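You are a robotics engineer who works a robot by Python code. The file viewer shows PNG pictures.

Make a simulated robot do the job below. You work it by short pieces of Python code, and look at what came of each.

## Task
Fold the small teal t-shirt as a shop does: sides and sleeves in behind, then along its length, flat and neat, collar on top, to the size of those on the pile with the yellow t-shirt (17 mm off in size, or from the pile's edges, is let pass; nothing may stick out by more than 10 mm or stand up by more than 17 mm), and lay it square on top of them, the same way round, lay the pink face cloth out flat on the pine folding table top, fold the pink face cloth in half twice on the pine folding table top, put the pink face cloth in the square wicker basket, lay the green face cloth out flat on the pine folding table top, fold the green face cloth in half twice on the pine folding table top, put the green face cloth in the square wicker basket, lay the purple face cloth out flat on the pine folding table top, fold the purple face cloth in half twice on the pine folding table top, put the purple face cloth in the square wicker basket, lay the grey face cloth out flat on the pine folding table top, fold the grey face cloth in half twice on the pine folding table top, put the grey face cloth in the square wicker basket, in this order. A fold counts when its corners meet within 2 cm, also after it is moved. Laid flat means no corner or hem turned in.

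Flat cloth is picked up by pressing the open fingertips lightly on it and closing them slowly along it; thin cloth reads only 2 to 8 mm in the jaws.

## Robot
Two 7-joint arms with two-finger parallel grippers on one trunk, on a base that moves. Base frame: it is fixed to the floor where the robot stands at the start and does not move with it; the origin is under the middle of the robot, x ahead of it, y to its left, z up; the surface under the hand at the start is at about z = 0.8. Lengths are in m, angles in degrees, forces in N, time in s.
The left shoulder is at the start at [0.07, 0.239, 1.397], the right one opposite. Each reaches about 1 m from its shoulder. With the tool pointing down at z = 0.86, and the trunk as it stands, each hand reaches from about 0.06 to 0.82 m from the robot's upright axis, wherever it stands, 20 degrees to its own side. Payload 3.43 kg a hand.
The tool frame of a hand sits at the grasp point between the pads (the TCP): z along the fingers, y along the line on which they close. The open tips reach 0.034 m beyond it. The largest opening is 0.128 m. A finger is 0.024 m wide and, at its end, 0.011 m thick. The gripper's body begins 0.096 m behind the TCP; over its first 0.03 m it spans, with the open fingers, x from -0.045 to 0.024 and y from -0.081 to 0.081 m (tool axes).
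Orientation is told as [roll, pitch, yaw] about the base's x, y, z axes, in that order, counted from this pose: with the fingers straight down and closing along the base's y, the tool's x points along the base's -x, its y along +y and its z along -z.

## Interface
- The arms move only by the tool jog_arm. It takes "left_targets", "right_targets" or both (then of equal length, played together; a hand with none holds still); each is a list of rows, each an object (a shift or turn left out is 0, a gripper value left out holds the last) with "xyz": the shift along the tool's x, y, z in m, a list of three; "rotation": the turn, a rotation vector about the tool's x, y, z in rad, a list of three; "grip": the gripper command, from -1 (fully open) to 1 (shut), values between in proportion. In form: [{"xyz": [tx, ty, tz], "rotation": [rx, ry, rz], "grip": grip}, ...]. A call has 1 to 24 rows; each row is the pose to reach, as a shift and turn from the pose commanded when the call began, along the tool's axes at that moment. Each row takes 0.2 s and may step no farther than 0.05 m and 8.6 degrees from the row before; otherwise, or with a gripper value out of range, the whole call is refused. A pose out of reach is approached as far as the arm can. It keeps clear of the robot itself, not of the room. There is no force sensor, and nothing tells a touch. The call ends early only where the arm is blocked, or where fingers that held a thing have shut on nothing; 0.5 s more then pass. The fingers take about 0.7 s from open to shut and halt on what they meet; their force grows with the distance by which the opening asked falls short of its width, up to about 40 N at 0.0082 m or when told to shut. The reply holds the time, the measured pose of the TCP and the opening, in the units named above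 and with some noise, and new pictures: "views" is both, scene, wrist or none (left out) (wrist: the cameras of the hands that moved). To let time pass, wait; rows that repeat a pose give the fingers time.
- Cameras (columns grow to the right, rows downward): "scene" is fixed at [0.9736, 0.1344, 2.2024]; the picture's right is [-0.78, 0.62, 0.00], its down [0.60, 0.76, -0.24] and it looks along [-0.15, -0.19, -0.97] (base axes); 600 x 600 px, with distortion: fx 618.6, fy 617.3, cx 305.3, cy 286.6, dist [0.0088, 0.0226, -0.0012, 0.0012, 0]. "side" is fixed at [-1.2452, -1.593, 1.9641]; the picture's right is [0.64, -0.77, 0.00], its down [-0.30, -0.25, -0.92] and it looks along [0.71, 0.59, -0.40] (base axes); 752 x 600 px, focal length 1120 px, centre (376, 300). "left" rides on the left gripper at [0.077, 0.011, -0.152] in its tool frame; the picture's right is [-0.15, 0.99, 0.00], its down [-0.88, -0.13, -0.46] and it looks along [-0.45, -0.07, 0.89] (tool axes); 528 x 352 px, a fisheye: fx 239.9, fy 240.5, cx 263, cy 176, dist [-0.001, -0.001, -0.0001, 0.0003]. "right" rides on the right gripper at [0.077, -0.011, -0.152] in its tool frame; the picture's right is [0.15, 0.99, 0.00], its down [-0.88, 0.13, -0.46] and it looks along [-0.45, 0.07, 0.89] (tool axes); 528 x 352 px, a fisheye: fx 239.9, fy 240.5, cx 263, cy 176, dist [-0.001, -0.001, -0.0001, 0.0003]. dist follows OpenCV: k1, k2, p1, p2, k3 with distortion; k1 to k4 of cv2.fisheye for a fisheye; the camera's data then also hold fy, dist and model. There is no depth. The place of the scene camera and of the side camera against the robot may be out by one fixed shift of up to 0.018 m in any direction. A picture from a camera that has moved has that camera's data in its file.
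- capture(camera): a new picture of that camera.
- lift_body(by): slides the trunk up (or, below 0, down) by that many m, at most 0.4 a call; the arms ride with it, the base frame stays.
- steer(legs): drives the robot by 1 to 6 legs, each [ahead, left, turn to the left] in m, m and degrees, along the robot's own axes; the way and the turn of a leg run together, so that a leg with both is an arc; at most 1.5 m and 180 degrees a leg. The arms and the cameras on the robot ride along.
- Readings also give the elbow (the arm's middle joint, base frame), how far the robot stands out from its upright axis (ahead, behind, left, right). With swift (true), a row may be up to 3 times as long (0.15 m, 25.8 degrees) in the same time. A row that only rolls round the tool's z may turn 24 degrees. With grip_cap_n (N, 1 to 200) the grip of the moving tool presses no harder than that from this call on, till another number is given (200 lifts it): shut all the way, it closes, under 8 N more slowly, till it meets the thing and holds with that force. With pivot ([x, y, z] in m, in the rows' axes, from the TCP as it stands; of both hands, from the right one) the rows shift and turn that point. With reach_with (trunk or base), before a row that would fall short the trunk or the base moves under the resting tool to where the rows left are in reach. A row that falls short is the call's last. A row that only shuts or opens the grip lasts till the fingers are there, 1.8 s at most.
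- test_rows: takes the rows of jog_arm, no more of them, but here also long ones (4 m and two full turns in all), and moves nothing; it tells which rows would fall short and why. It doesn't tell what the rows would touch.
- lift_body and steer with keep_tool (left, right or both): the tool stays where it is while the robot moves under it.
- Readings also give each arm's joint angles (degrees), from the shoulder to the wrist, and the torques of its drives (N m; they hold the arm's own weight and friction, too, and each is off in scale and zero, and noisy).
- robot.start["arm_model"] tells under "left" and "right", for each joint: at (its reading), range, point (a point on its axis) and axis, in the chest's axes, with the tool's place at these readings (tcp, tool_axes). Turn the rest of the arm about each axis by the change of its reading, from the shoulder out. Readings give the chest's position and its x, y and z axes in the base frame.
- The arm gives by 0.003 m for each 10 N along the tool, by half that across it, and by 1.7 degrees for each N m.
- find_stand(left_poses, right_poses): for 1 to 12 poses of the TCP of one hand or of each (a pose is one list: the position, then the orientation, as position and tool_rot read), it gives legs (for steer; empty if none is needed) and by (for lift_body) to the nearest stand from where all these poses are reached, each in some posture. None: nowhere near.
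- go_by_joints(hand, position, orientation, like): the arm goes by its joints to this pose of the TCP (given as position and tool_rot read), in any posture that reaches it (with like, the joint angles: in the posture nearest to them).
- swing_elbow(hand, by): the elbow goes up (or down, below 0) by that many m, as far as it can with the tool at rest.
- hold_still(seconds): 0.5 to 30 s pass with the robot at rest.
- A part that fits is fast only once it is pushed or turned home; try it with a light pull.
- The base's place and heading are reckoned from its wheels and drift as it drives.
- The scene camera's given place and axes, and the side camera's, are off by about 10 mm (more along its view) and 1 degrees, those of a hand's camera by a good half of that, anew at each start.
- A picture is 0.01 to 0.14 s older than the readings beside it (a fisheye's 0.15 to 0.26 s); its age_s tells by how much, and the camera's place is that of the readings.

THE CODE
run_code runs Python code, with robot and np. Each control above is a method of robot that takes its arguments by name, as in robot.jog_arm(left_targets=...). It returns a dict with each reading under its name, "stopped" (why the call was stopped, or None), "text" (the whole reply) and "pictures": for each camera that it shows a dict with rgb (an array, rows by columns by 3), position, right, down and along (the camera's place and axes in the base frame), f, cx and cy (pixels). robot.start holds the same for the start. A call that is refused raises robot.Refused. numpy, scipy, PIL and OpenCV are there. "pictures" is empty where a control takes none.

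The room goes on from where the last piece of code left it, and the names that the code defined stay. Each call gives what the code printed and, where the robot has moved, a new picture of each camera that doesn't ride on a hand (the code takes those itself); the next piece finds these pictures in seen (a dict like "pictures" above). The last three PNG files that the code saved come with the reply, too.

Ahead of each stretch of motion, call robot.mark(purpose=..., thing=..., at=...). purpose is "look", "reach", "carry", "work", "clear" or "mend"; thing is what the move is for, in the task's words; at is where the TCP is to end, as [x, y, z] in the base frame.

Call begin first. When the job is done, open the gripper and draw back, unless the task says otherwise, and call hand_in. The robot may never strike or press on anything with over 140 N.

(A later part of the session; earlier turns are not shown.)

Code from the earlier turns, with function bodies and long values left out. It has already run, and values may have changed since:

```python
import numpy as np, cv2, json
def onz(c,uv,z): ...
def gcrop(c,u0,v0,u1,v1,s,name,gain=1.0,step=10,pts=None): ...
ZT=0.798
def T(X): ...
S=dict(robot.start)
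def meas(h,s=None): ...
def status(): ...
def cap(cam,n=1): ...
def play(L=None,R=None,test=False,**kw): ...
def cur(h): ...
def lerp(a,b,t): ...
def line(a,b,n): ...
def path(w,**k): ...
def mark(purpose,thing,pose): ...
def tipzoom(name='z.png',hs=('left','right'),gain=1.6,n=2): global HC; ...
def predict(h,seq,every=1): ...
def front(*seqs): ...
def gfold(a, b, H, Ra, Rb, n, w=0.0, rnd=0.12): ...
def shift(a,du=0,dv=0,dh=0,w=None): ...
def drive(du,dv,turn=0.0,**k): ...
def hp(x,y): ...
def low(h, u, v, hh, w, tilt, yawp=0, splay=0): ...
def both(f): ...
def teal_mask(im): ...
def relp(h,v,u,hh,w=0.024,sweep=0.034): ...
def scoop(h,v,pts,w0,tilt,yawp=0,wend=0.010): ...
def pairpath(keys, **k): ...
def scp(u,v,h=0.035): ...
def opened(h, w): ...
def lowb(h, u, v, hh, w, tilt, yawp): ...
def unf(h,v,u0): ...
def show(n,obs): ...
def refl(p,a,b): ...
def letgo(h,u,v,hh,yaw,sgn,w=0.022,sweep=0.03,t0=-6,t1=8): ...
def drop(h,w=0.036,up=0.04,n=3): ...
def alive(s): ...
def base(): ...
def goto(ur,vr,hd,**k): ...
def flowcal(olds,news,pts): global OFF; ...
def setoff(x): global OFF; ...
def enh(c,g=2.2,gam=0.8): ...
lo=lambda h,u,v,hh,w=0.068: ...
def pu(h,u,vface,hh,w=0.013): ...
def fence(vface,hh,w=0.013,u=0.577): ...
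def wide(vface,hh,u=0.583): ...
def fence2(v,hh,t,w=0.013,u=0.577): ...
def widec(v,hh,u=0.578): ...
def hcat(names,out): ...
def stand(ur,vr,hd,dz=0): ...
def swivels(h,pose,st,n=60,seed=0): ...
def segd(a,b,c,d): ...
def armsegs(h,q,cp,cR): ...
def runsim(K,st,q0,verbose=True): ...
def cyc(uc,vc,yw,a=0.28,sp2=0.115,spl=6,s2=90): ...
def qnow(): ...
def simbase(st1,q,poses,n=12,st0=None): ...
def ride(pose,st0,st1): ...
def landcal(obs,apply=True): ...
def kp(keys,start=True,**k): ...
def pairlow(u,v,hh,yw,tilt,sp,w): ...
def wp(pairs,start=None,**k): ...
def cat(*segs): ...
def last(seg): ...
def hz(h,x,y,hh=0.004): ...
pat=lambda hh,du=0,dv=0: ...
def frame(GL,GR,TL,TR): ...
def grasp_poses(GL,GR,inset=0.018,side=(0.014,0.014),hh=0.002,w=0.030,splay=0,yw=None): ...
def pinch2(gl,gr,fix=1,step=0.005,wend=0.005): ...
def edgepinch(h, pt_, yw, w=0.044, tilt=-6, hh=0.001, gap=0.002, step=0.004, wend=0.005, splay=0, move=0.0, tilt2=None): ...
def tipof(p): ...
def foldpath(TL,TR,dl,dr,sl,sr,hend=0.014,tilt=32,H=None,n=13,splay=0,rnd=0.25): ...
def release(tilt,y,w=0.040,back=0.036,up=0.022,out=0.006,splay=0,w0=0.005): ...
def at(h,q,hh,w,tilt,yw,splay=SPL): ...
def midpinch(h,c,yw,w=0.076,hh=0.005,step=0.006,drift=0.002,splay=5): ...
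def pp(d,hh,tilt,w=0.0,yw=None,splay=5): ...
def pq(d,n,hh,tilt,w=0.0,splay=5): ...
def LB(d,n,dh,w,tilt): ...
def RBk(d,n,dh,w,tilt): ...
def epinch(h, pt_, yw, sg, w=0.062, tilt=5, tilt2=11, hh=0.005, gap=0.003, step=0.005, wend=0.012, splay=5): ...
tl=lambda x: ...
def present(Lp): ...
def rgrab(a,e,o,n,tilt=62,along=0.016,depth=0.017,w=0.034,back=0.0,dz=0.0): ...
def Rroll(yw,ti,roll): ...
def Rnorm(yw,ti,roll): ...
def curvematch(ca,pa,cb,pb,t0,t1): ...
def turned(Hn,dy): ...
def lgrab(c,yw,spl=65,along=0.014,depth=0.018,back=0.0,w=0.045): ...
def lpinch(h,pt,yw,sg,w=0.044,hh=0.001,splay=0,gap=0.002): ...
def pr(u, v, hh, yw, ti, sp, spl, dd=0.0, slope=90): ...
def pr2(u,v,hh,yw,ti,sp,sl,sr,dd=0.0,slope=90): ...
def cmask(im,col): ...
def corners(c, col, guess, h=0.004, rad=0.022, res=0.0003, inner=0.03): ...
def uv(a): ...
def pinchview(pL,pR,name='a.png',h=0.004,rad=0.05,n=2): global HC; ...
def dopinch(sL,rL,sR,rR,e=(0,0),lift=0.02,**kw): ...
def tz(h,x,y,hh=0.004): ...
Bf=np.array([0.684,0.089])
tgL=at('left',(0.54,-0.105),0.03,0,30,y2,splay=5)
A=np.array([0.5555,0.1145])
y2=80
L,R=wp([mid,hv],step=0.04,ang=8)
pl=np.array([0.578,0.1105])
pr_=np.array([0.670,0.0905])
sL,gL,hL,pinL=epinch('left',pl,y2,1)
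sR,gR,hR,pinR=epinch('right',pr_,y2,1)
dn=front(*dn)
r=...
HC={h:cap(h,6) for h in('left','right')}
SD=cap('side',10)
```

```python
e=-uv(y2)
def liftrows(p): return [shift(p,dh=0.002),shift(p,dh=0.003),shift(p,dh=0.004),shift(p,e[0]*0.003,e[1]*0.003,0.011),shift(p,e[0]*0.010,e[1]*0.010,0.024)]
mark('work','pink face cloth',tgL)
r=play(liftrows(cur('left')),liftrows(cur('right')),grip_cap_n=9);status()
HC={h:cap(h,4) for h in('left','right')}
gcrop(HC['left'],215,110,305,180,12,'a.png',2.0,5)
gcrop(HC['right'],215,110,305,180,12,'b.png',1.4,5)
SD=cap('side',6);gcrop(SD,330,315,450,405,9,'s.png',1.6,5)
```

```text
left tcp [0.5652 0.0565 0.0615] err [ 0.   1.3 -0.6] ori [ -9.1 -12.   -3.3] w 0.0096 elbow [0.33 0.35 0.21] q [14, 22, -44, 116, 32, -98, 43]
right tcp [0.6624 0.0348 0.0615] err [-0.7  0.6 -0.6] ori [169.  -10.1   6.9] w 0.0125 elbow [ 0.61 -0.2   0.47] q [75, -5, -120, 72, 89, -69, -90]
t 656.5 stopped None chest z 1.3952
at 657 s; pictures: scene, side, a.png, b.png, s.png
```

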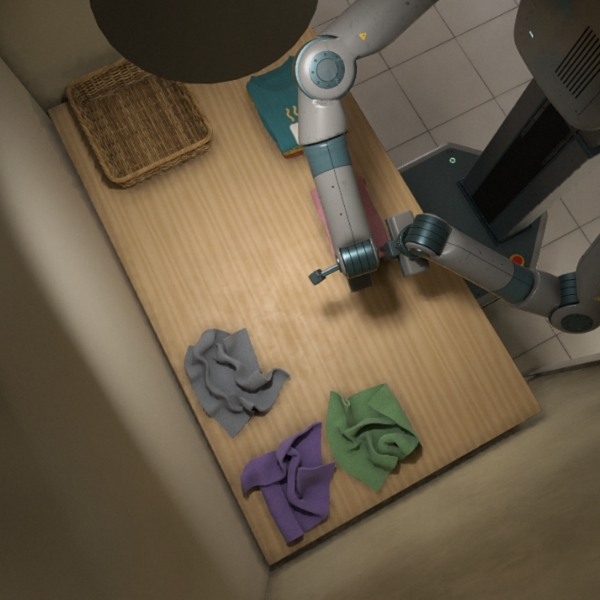

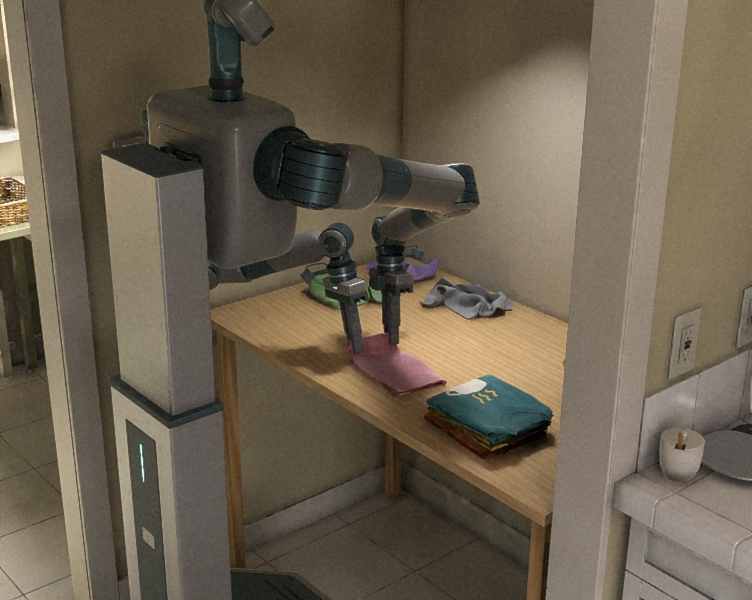

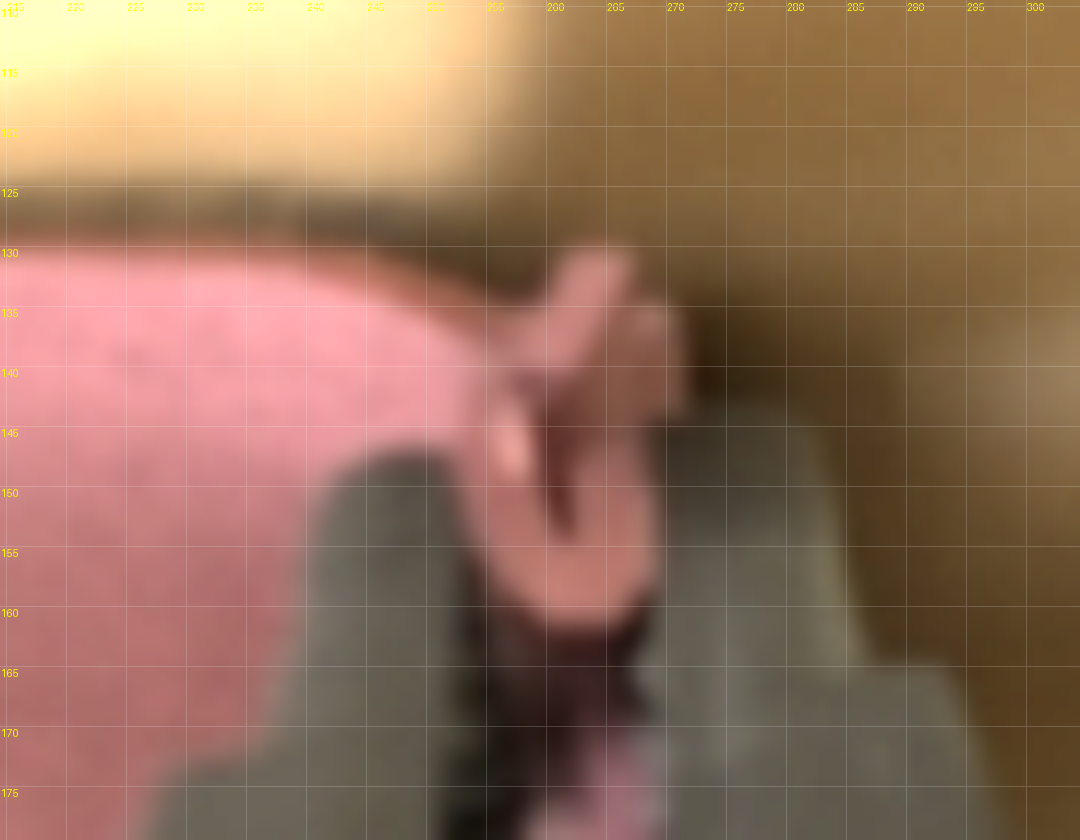

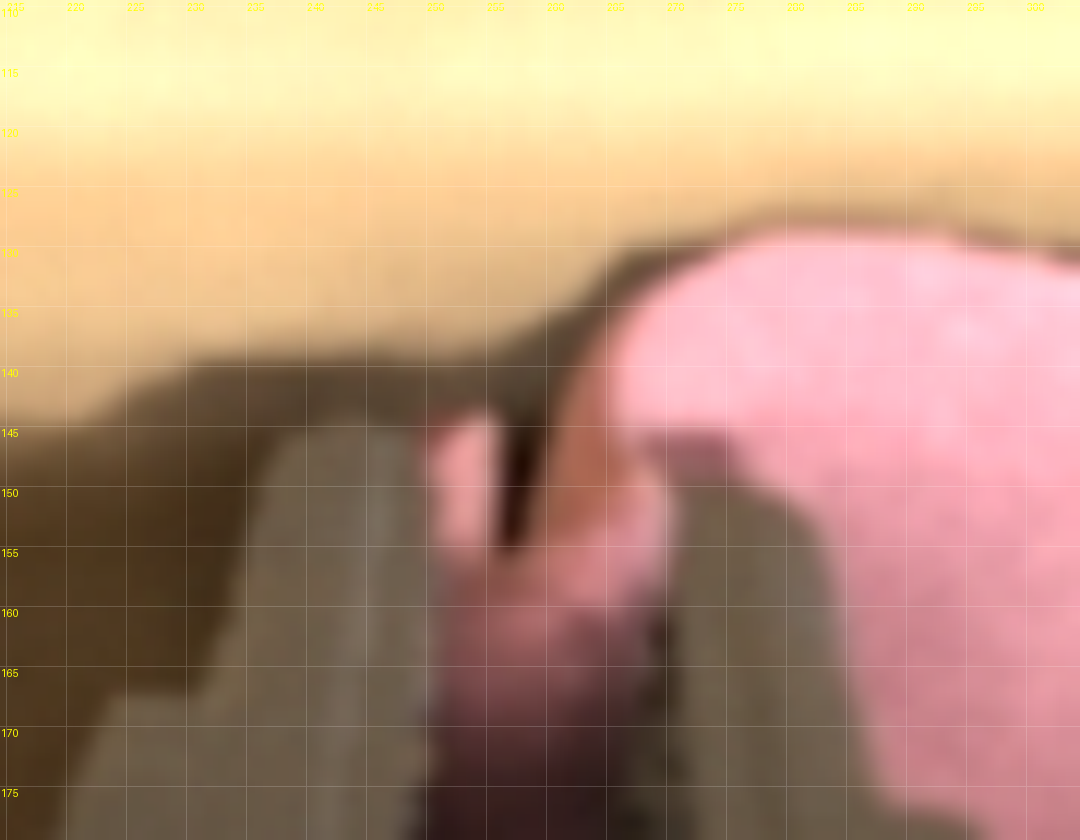

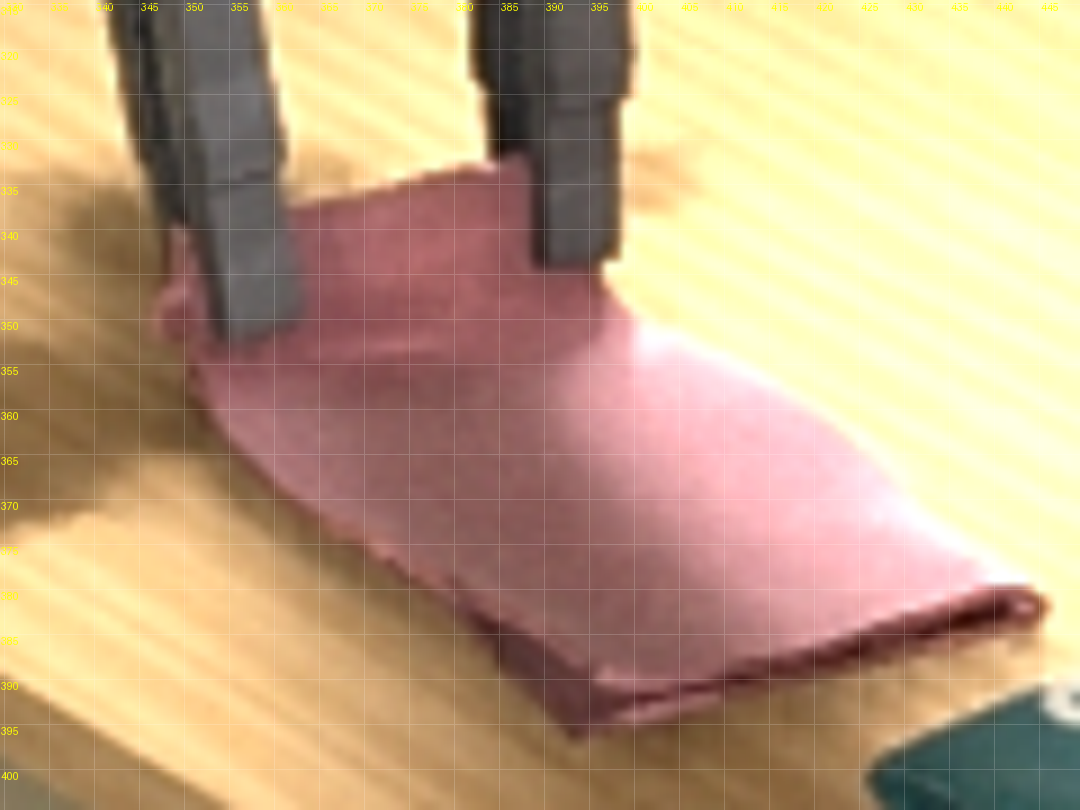

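```python
TN=np.array([0.5145,-0.1525]);TF=np.array([0.646,-0.184]);yf=76.6
def fold2targets(TN,yf,dl,sl,sp,hh,tilt): 
    a=TN+uv(yf)*dl+uv(yf-90)*sl;b=a+uv(yf-90)*sp
    return at('left',a,hh,0,tilt,yf,splay=5),at('right',b,hh,0,tilt,yf,splay=5)
tg=fold2targets(TN,yf,0.062,0.0195,0.095,0.040,22)
def arc(h,b,H,n):
    s=gfold(tipof(cur(h)),tipof(b),H,cur(h)[1],b[1],n,rnd=0.45);return s
L=arc('left',tg[0],0.043,10);R=arc('right',tg[1],0.043,10)
print(np.array([tipof(p) for p in L]).round(3).tolist())
predict('left',L);predict('right',R)
tg2=fold2targets(TN,yf,0.0,0.0195,0.095,0.06,22)
r=play(L+line(tg[0],tg2[0],3),R+line(tg[1],tg2[1],3),test=True)
```

```text
[[0.565, 0.034, 0.042], [0.563, 0.019, 0.054], [0.561, 0.005, 0.065], [0.559, -0.01, 0.073], [0.557, -0.024, 0.077], [0.556, -0.039, 0.076], [0.554, -0.053, 0.07], [0.552, -0.068, 0.061], [0.55, -0.082, 0.051], [0.548, -0.097, 0.04]]
left elbow v range 0.15 0.33 h min 0.21 end [0.5  0.15 0.29] q [44, -5, -90, 91, 34, -114, 77] res 0.0001
right elbow v range -0.49 -0.23 h min 0.48 end [ 0.55 -0.49  0.48] q [74, 35, -119, 103, 73, -35, -95] res 0.0
test 13 rows: every row is in reach
at 657 s; pictures: scene, side
```

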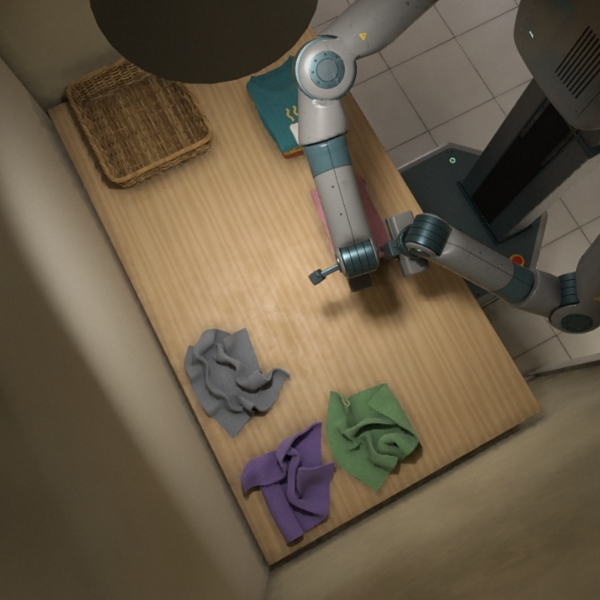

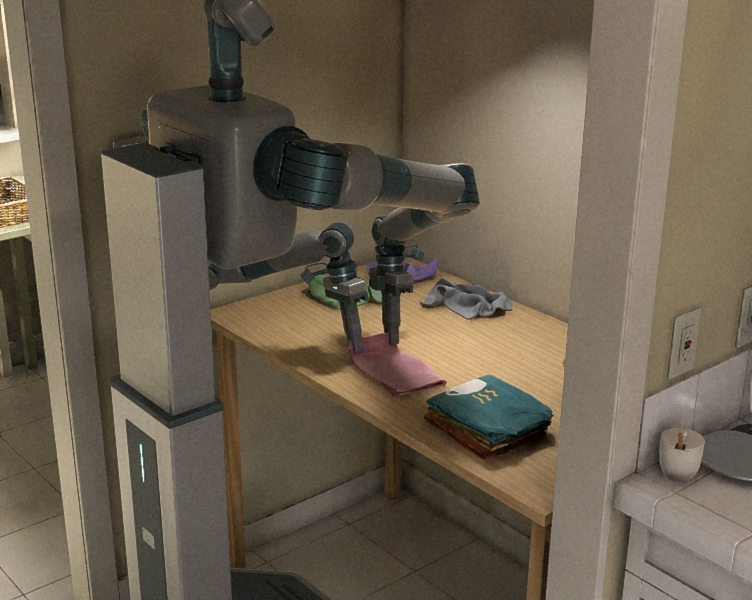

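```python
mark('work','pink face cloth',fold2targets(TN,yf,0.05,0.0195,0.095,0.02,22)[0])
r=play(L,R);status()
HC={h:cap(h,3) for h in('left','right')}
gcrop(HC['left'],180,100,350,200,7,'a.png',1.6,10)
gcrop(HC['right'],170,90,340,190,7,'b.png',1.4,10)
SD=cap('side',6);gcrop(SD,355,325,465,410,10,'s.png',1.6,5)
```

```text
left tcp [ 0.5422 -0.1088  0.0715] err [ 0.2 -0.4  0.1] ori [-16.1  19.7 -10.4] w 0.0096 elbow [0.51 0.15 0.3 ] q [46, -4, -92, 92, 37, -113, 80]
right tcp [ 0.6401 -0.1321  0.0707] err [-0.1 -0.4 -0.7] ori [167.5  22.5  -0. ] w 0.0107 elbow [ 0.56 -0.49  0.48] q [74, 35, -120, 104, 71, -36, -93]
t 659.9 stopped None chest z 1.3956
at 660 s; pictures: scene, side, a.png, b.png, s.png
```

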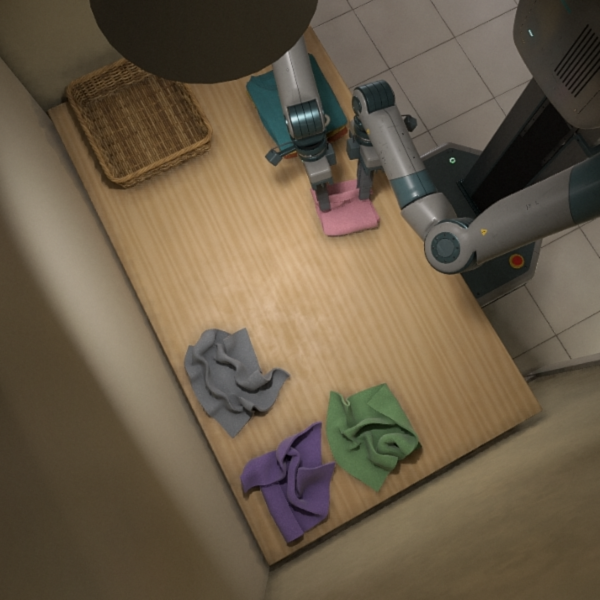

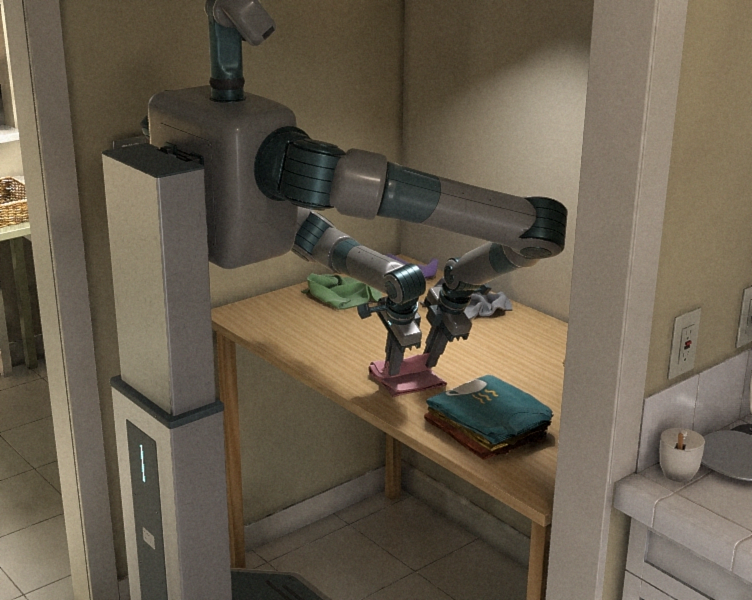

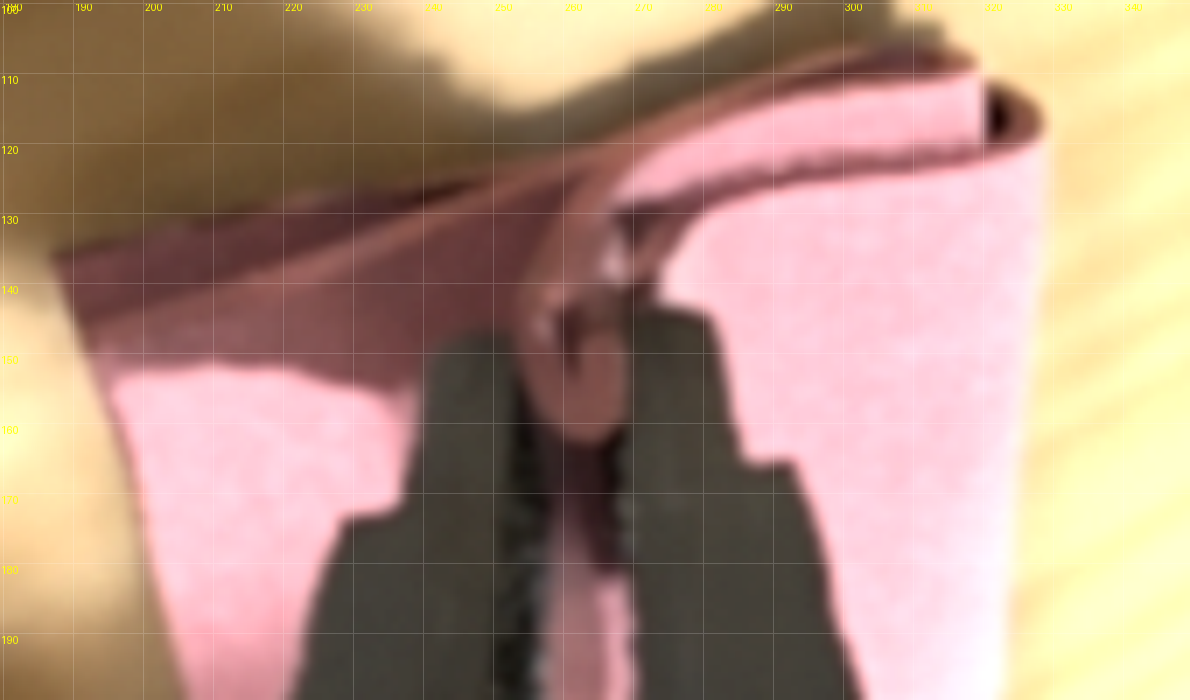

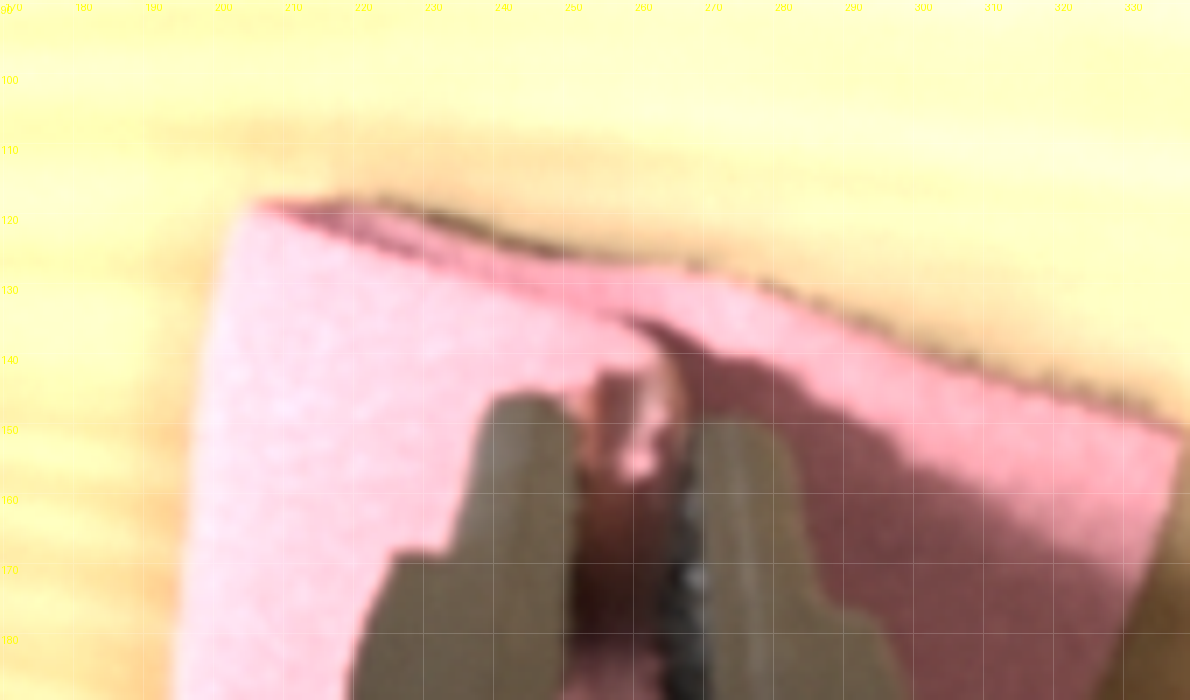

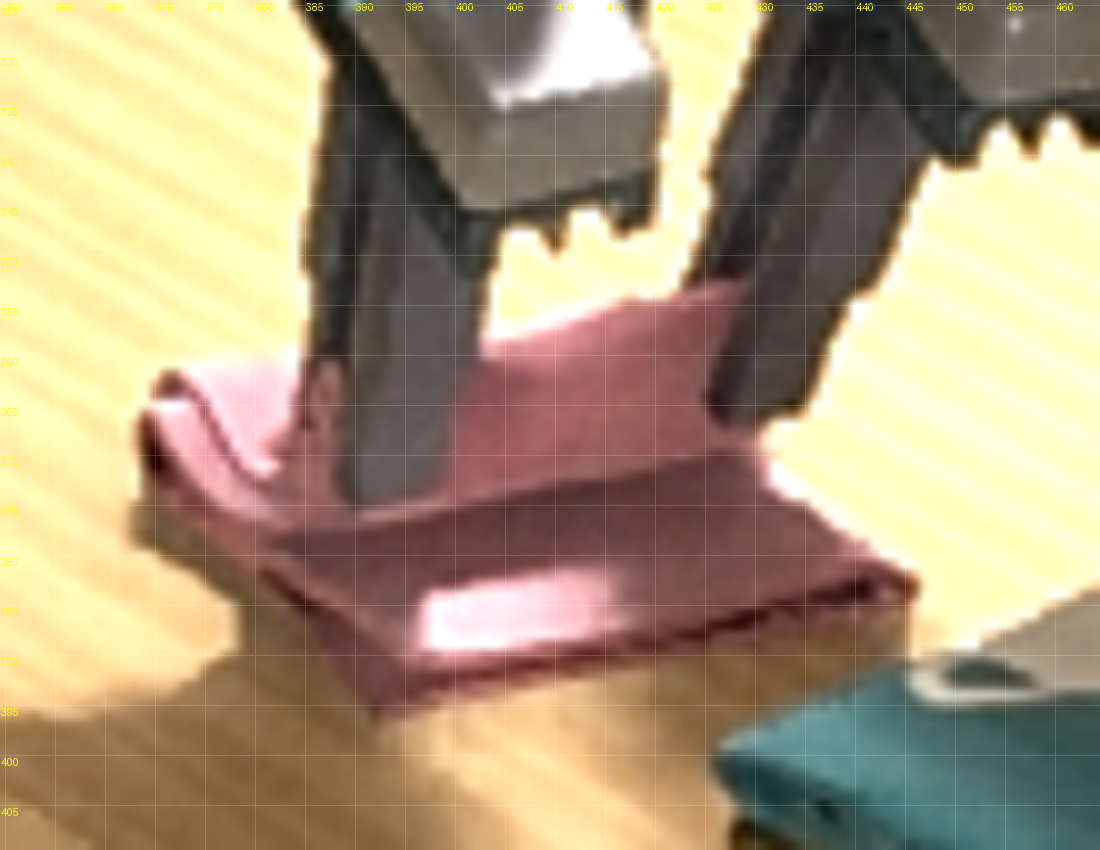

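```python
L_,R_=HC['left'],HC['right']
c1=show('c1',[(L_,(187,136)),(SD,(392,396.5))]);c2=show('c2',[(L_,(191,146)),(SD,(394.5,390.5))])
oa=show('outer apex',[(L_,(328.5,117)),(SD,(369.5,363.5))]);ia=show('inner apex',[(L_,(319.5,109)),(SD,(368,368))])
fr=T(onz(R_,(339,151),ZT+0.010)[0]);fa=T(onz(R_,(205,119),ZT+0.02)[0])
for n_,p in[('c1',c1),('c2',c2),('oa',oa),('ia',ia),('far end',fr),('far apex',fa),('Ltip',tipof(meas('left')+(0,))),('Rtip',tipof(meas('right')+(0,)))]: print(n_,'s',round((p[:2]-TN)@uv(yf),4),'t',round((p[:2]-TN)@uv(yf-90),4),'h',round(p[2],4))
```

```text
c1 [ 0.5126 -0.1437  0.0011] [0.0006 0.0006]
c2 [ 0.5183 -0.1444  0.0142] [0. 0.]
outer apex [ 0.5544 -0.0169  0.0212] [0.0018 0.0018]
inner apex [ 0.5466 -0.0201  0.0131] [0.0013 0.0013]
c1 s 0.0081 t -0.0039 h 0.0011
c2 s 0.0087 t 0.0018 h 0.0142
oa s 0.1411 t 0.0074 h 0.0212
ia s 0.1363 t 0.0006 h 0.0131
far end s 0.0014 t 0.1329 h 0.01
far apex s 0.124 t 0.1291 h 0.02
Ltip s 0.0615 t 0.0198 h 0.04
Rtip s 0.0616 t 0.1145 h 0.0393
at 660 s; pictures: none, as the robot has not moved
```

```python
a=TN+uv(yf)*0.054+uv(yf-90)*0.0185;b=TN+uv(yf)*0.049+uv(yf-90)*0.1145
yf2=74.5
tg=(at('left',a,0.021,0,24,yf2,splay=5),at('right',b,0.021,0,24,yf2,splay=5))
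L,R=wp([tuple(shift(lerp(cur(h),tg[i],0.7),dh=0.003) for i,h in enumerate(('left','right'))),tg],step=0.008)
r=play(L,R)
def open2(tilt,y,ws,splay=5,w0=0.010,dh=0.0):
    res=[]
    for h,sg in(('left',1),('right',-1)):
        p,R,_=cur(h);t=T(p+R@np.array([0,-sg*w0/2,0.034]))
        res.append([low(h,t[0],t[1],t[2]+dh*(i+1)/len(ws),w,tilt,y,splay) for i,w in enumerate(ws)])
    return res
L,R=open2(24,yf2,[0.02,0.032,0.046,0.056],dh=0.002)
mark('clear','pink face cloth',L[-1])
r=play(L,R,grip_cap_n=30);status()
HC={h:cap(h,3) for h in('left','right')}
gcrop(HC['left'],170,90,340,190,7,'a.png',1.6,10)
gcrop(HC['right'],180,90,350,190,7,'b.png',1.4,10)
SD=cap('side',6);gcrop(SD,355,325,465,410,10,'s.png',1.6,5)
```

```text
left tcp [ 0.5442 -0.0951  0.0629] err [ 0.1  1.4 -0.4] ori [-18.8  21.4 -12. ] w 0.0557 elbow [0.56 0.14 0.36] q [57, -5, -107, 92, 50, -104, 89]
right tcp [ 0.642  -0.1246  0.0632] err [ 0.   0.6 -0.1] ori [165.5  24.5  -1.3] w 0.0563 elbow [ 0.55 -0.49  0.47] q [73, 35, -118, 103, 69, -33, -91]
t 663.6 stopped None chest z 1.3955
at 664 s; pictures: scene, side, a.png, b.png, s.png
```

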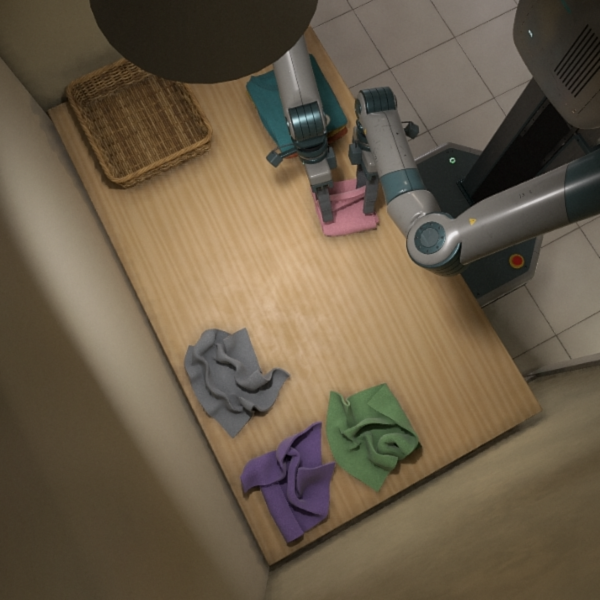

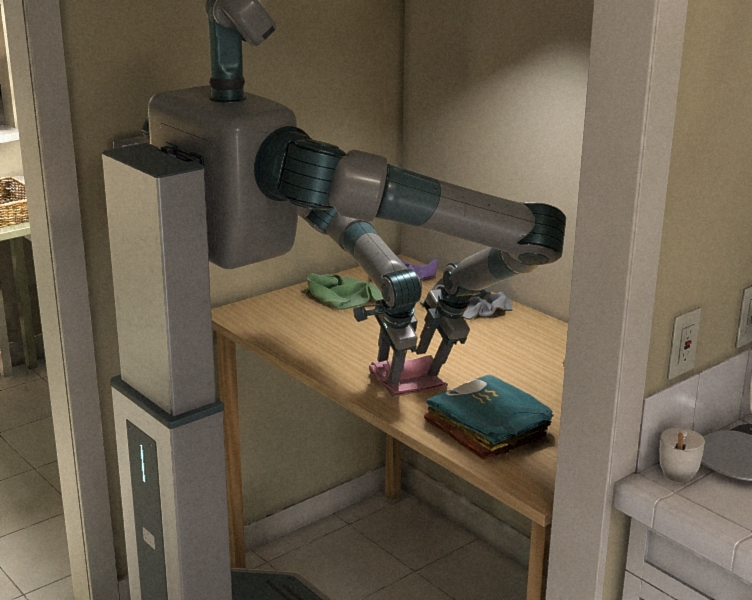

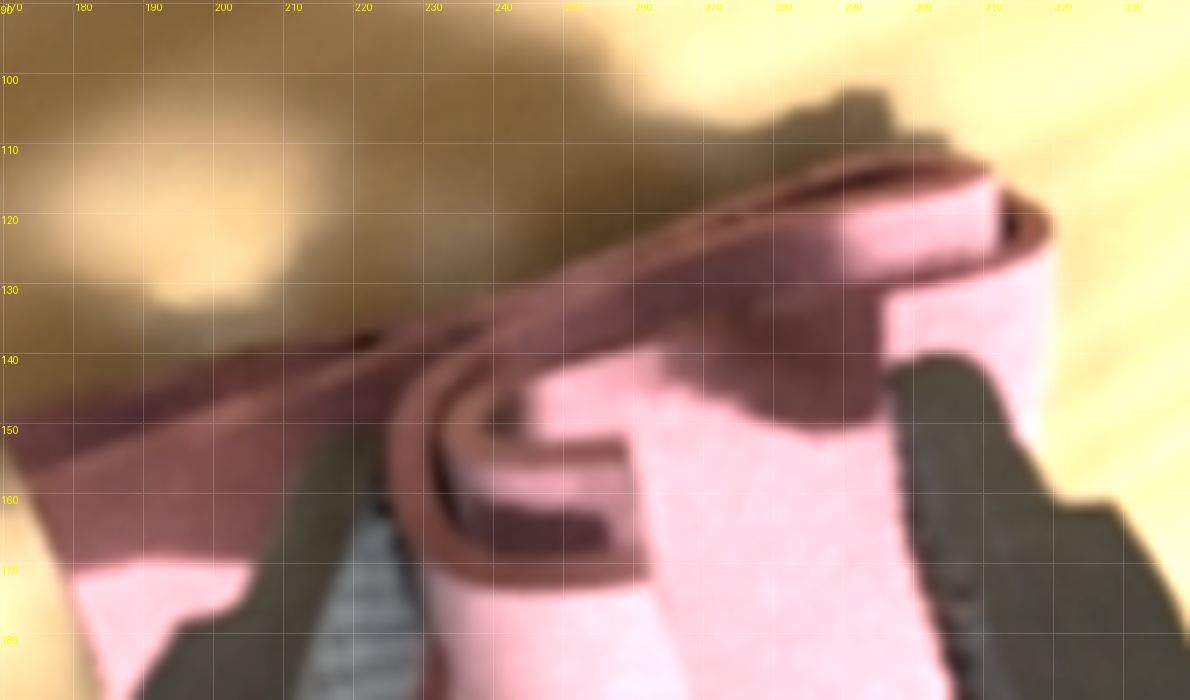

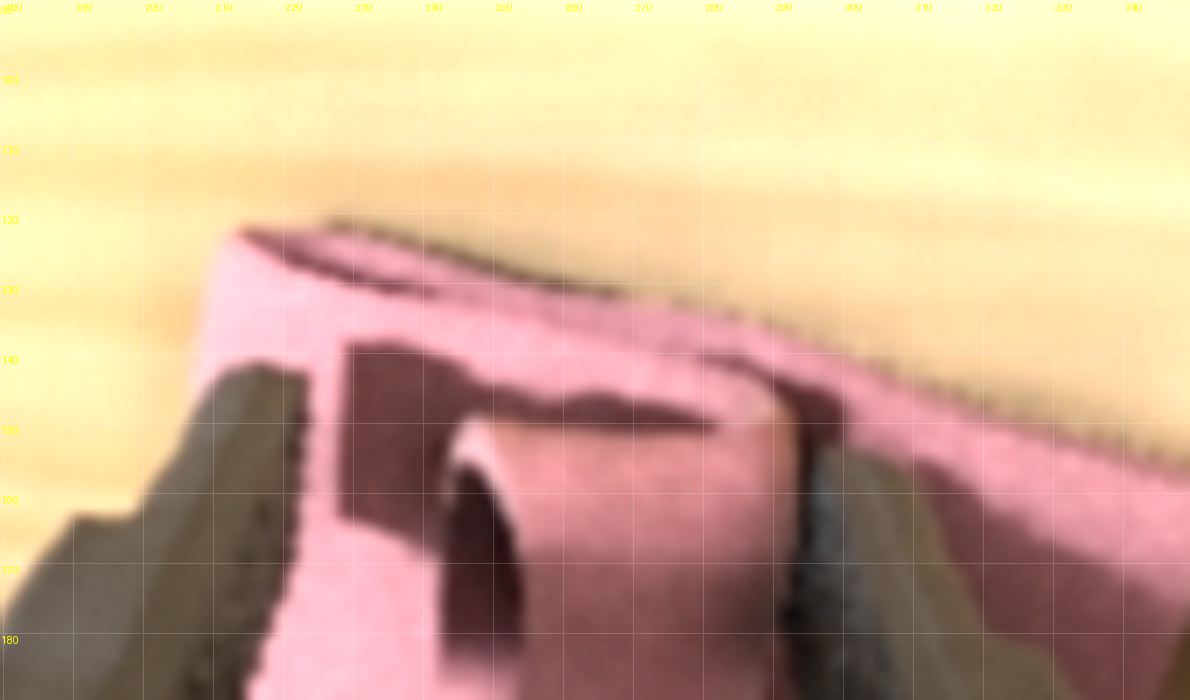

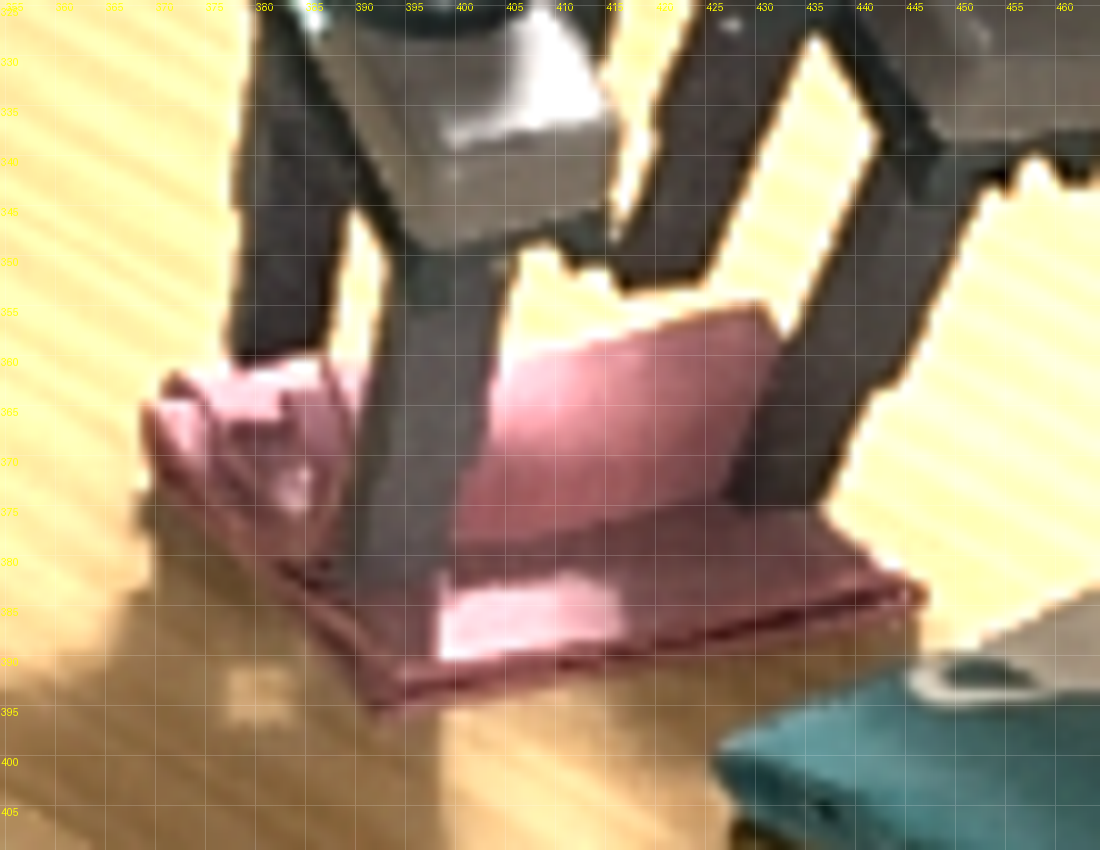

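```python
e=-uv(yf2)
def backrows(p,steps): return [shift(p,e[0]*b,e[1]*b,dh) for b,dh in steps]
st_=[(0.006,0.002),(0.016,0.005),(0.028,0.008),(0.036,0.010)]
L=backrows(cur('left'),st_);R=backrows(cur('right'),st_)
r=play(L,R);status()
HC={h:cap(h,3) for h in('left','right')}
gcrop(HC['left'],190,90,360,200,7,'a.png',1.6,10)
gcrop(HC['right'],160,90,330,200,7,'b.png',1.4,10)
SD=cap('side',6);gcrop(SD,355,325,465,410,10,'s.png',1.6,5)
```

```text
left tcp [ 0.5344 -0.13    0.0725] err [-0.   1.2 -0.8] ori [-18.8  21.5 -11.9] w 0.0557 elbow [0.55 0.11 0.36] q [56, -10, -106, 89, 51, -105, 89]
right tcp [ 0.6323 -0.1592  0.0731] err [-0.1  0.7 -0.2] ori [165.5  24.6  -1.3] w 0.0563 elbow [ 0.53 -0.52  0.48] q [74, 40, -119, 106, 70, -33, -93]
t 664.9 stopped None chest z 1.3955
at 665 s; pictures: scene, side, a.png, b.png, s.png
```

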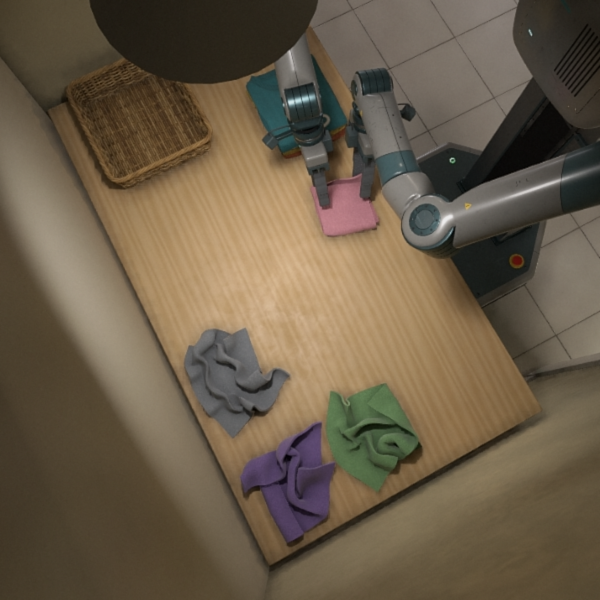

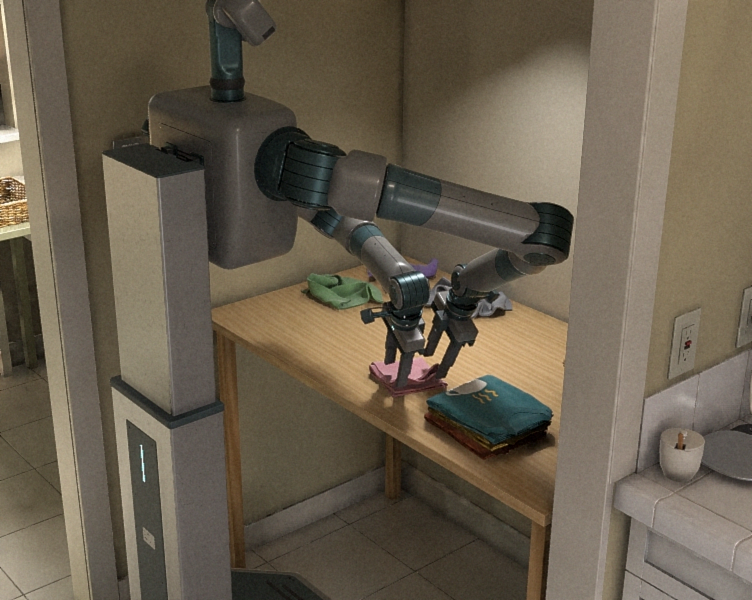

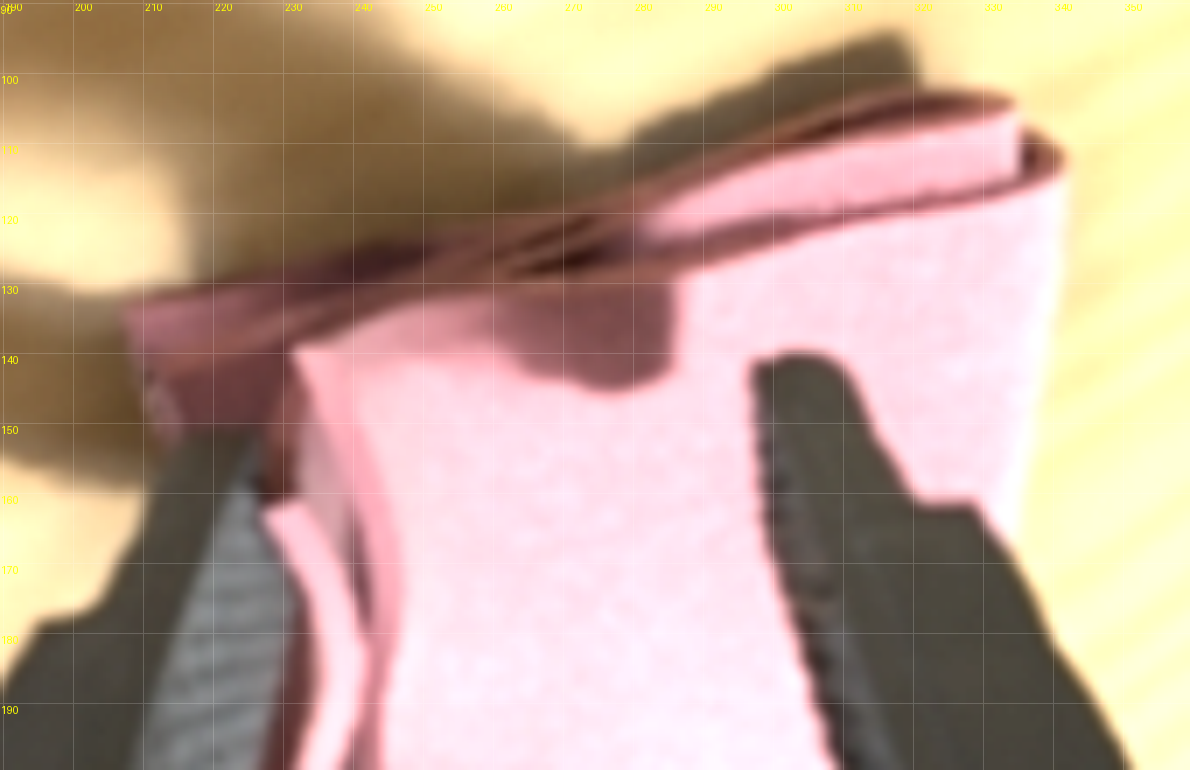

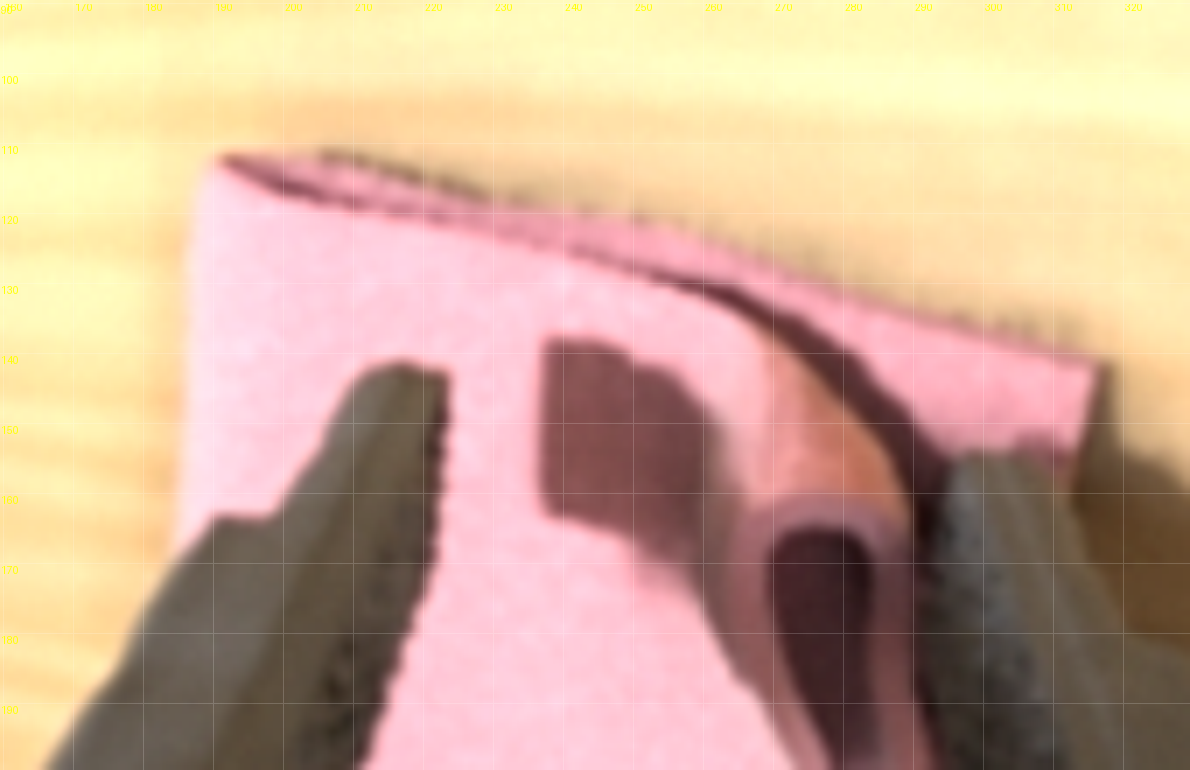

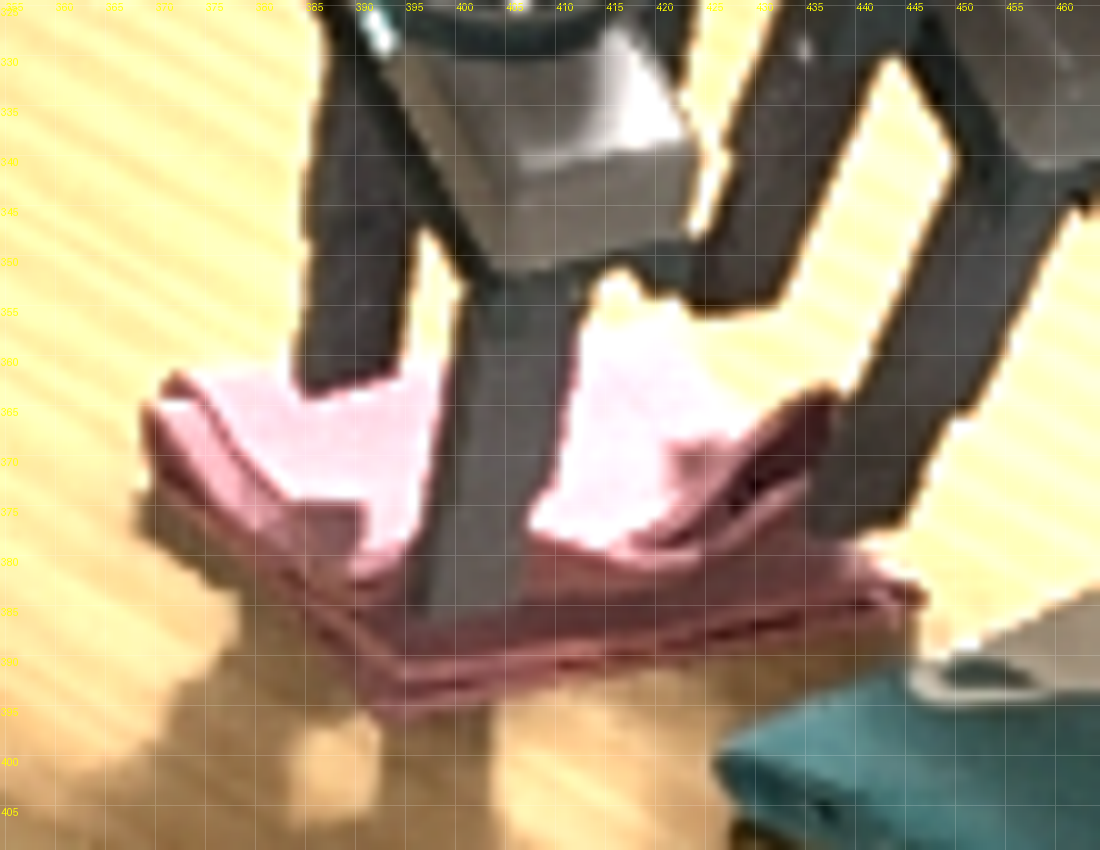

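```python
res=[]
for h,sg in(('left',1),('right',-1)):
    p,R_,w=cur(h);t=T(p+R_@np.array([0,-sg*w/2,0.034]))
    res.append([low(h,*(t[:2]+e*b),t[2]+dh,ww,ti,yf2,5) for b,dh,ww,ti in[(0.008,0.001,0.058,22),(0.02,0.003,0.062,19),(0.031,0.008,0.064,16),(0.034,0.02,0.064,13),(0.030,0.032,0.064,11)]])
predict('left',res[0])
r=play(*res);status()
HC={h:cap(h,3) for h in('left','right')}
gcrop(HC['left'],205,90,365,215,7,'a.png',1.4,10)
gcrop(HC['right'],160,100,320,225,7,'b.png',1.2,10)
SD=cap('side',6);gcrop(SD,355,335,465,410,10,'s.png',1.5,5)
```

```text
left elbow v range 0.11 0.15 h min 0.36 end [0.56 0.15 0.36] q [57, -5, -100, 97, 51, -99, 89] res 0.0
left tcp [ 0.5302 -0.1467  0.1016] err [ 0.2  0.8 -0.7] ori [-16.6   9.3  -8.2] w 0.0647 elbow [0.56 0.15 0.36] q [57, -5, -100, 98, 51, -99, 90]
right tcp [ 0.6274 -0.1756  0.1019] err [-0.5  0.5 -0.4] ori [165.4  11.8   1.9] w 0.0653 elbow [ 0.56 -0.5   0.52] q [80, 36, -121, 110, 72, -48, -86]
t 666.9 stopped None chest z 1.396
at 667 s; pictures: scene, side, a.png, b.png, s.png
```

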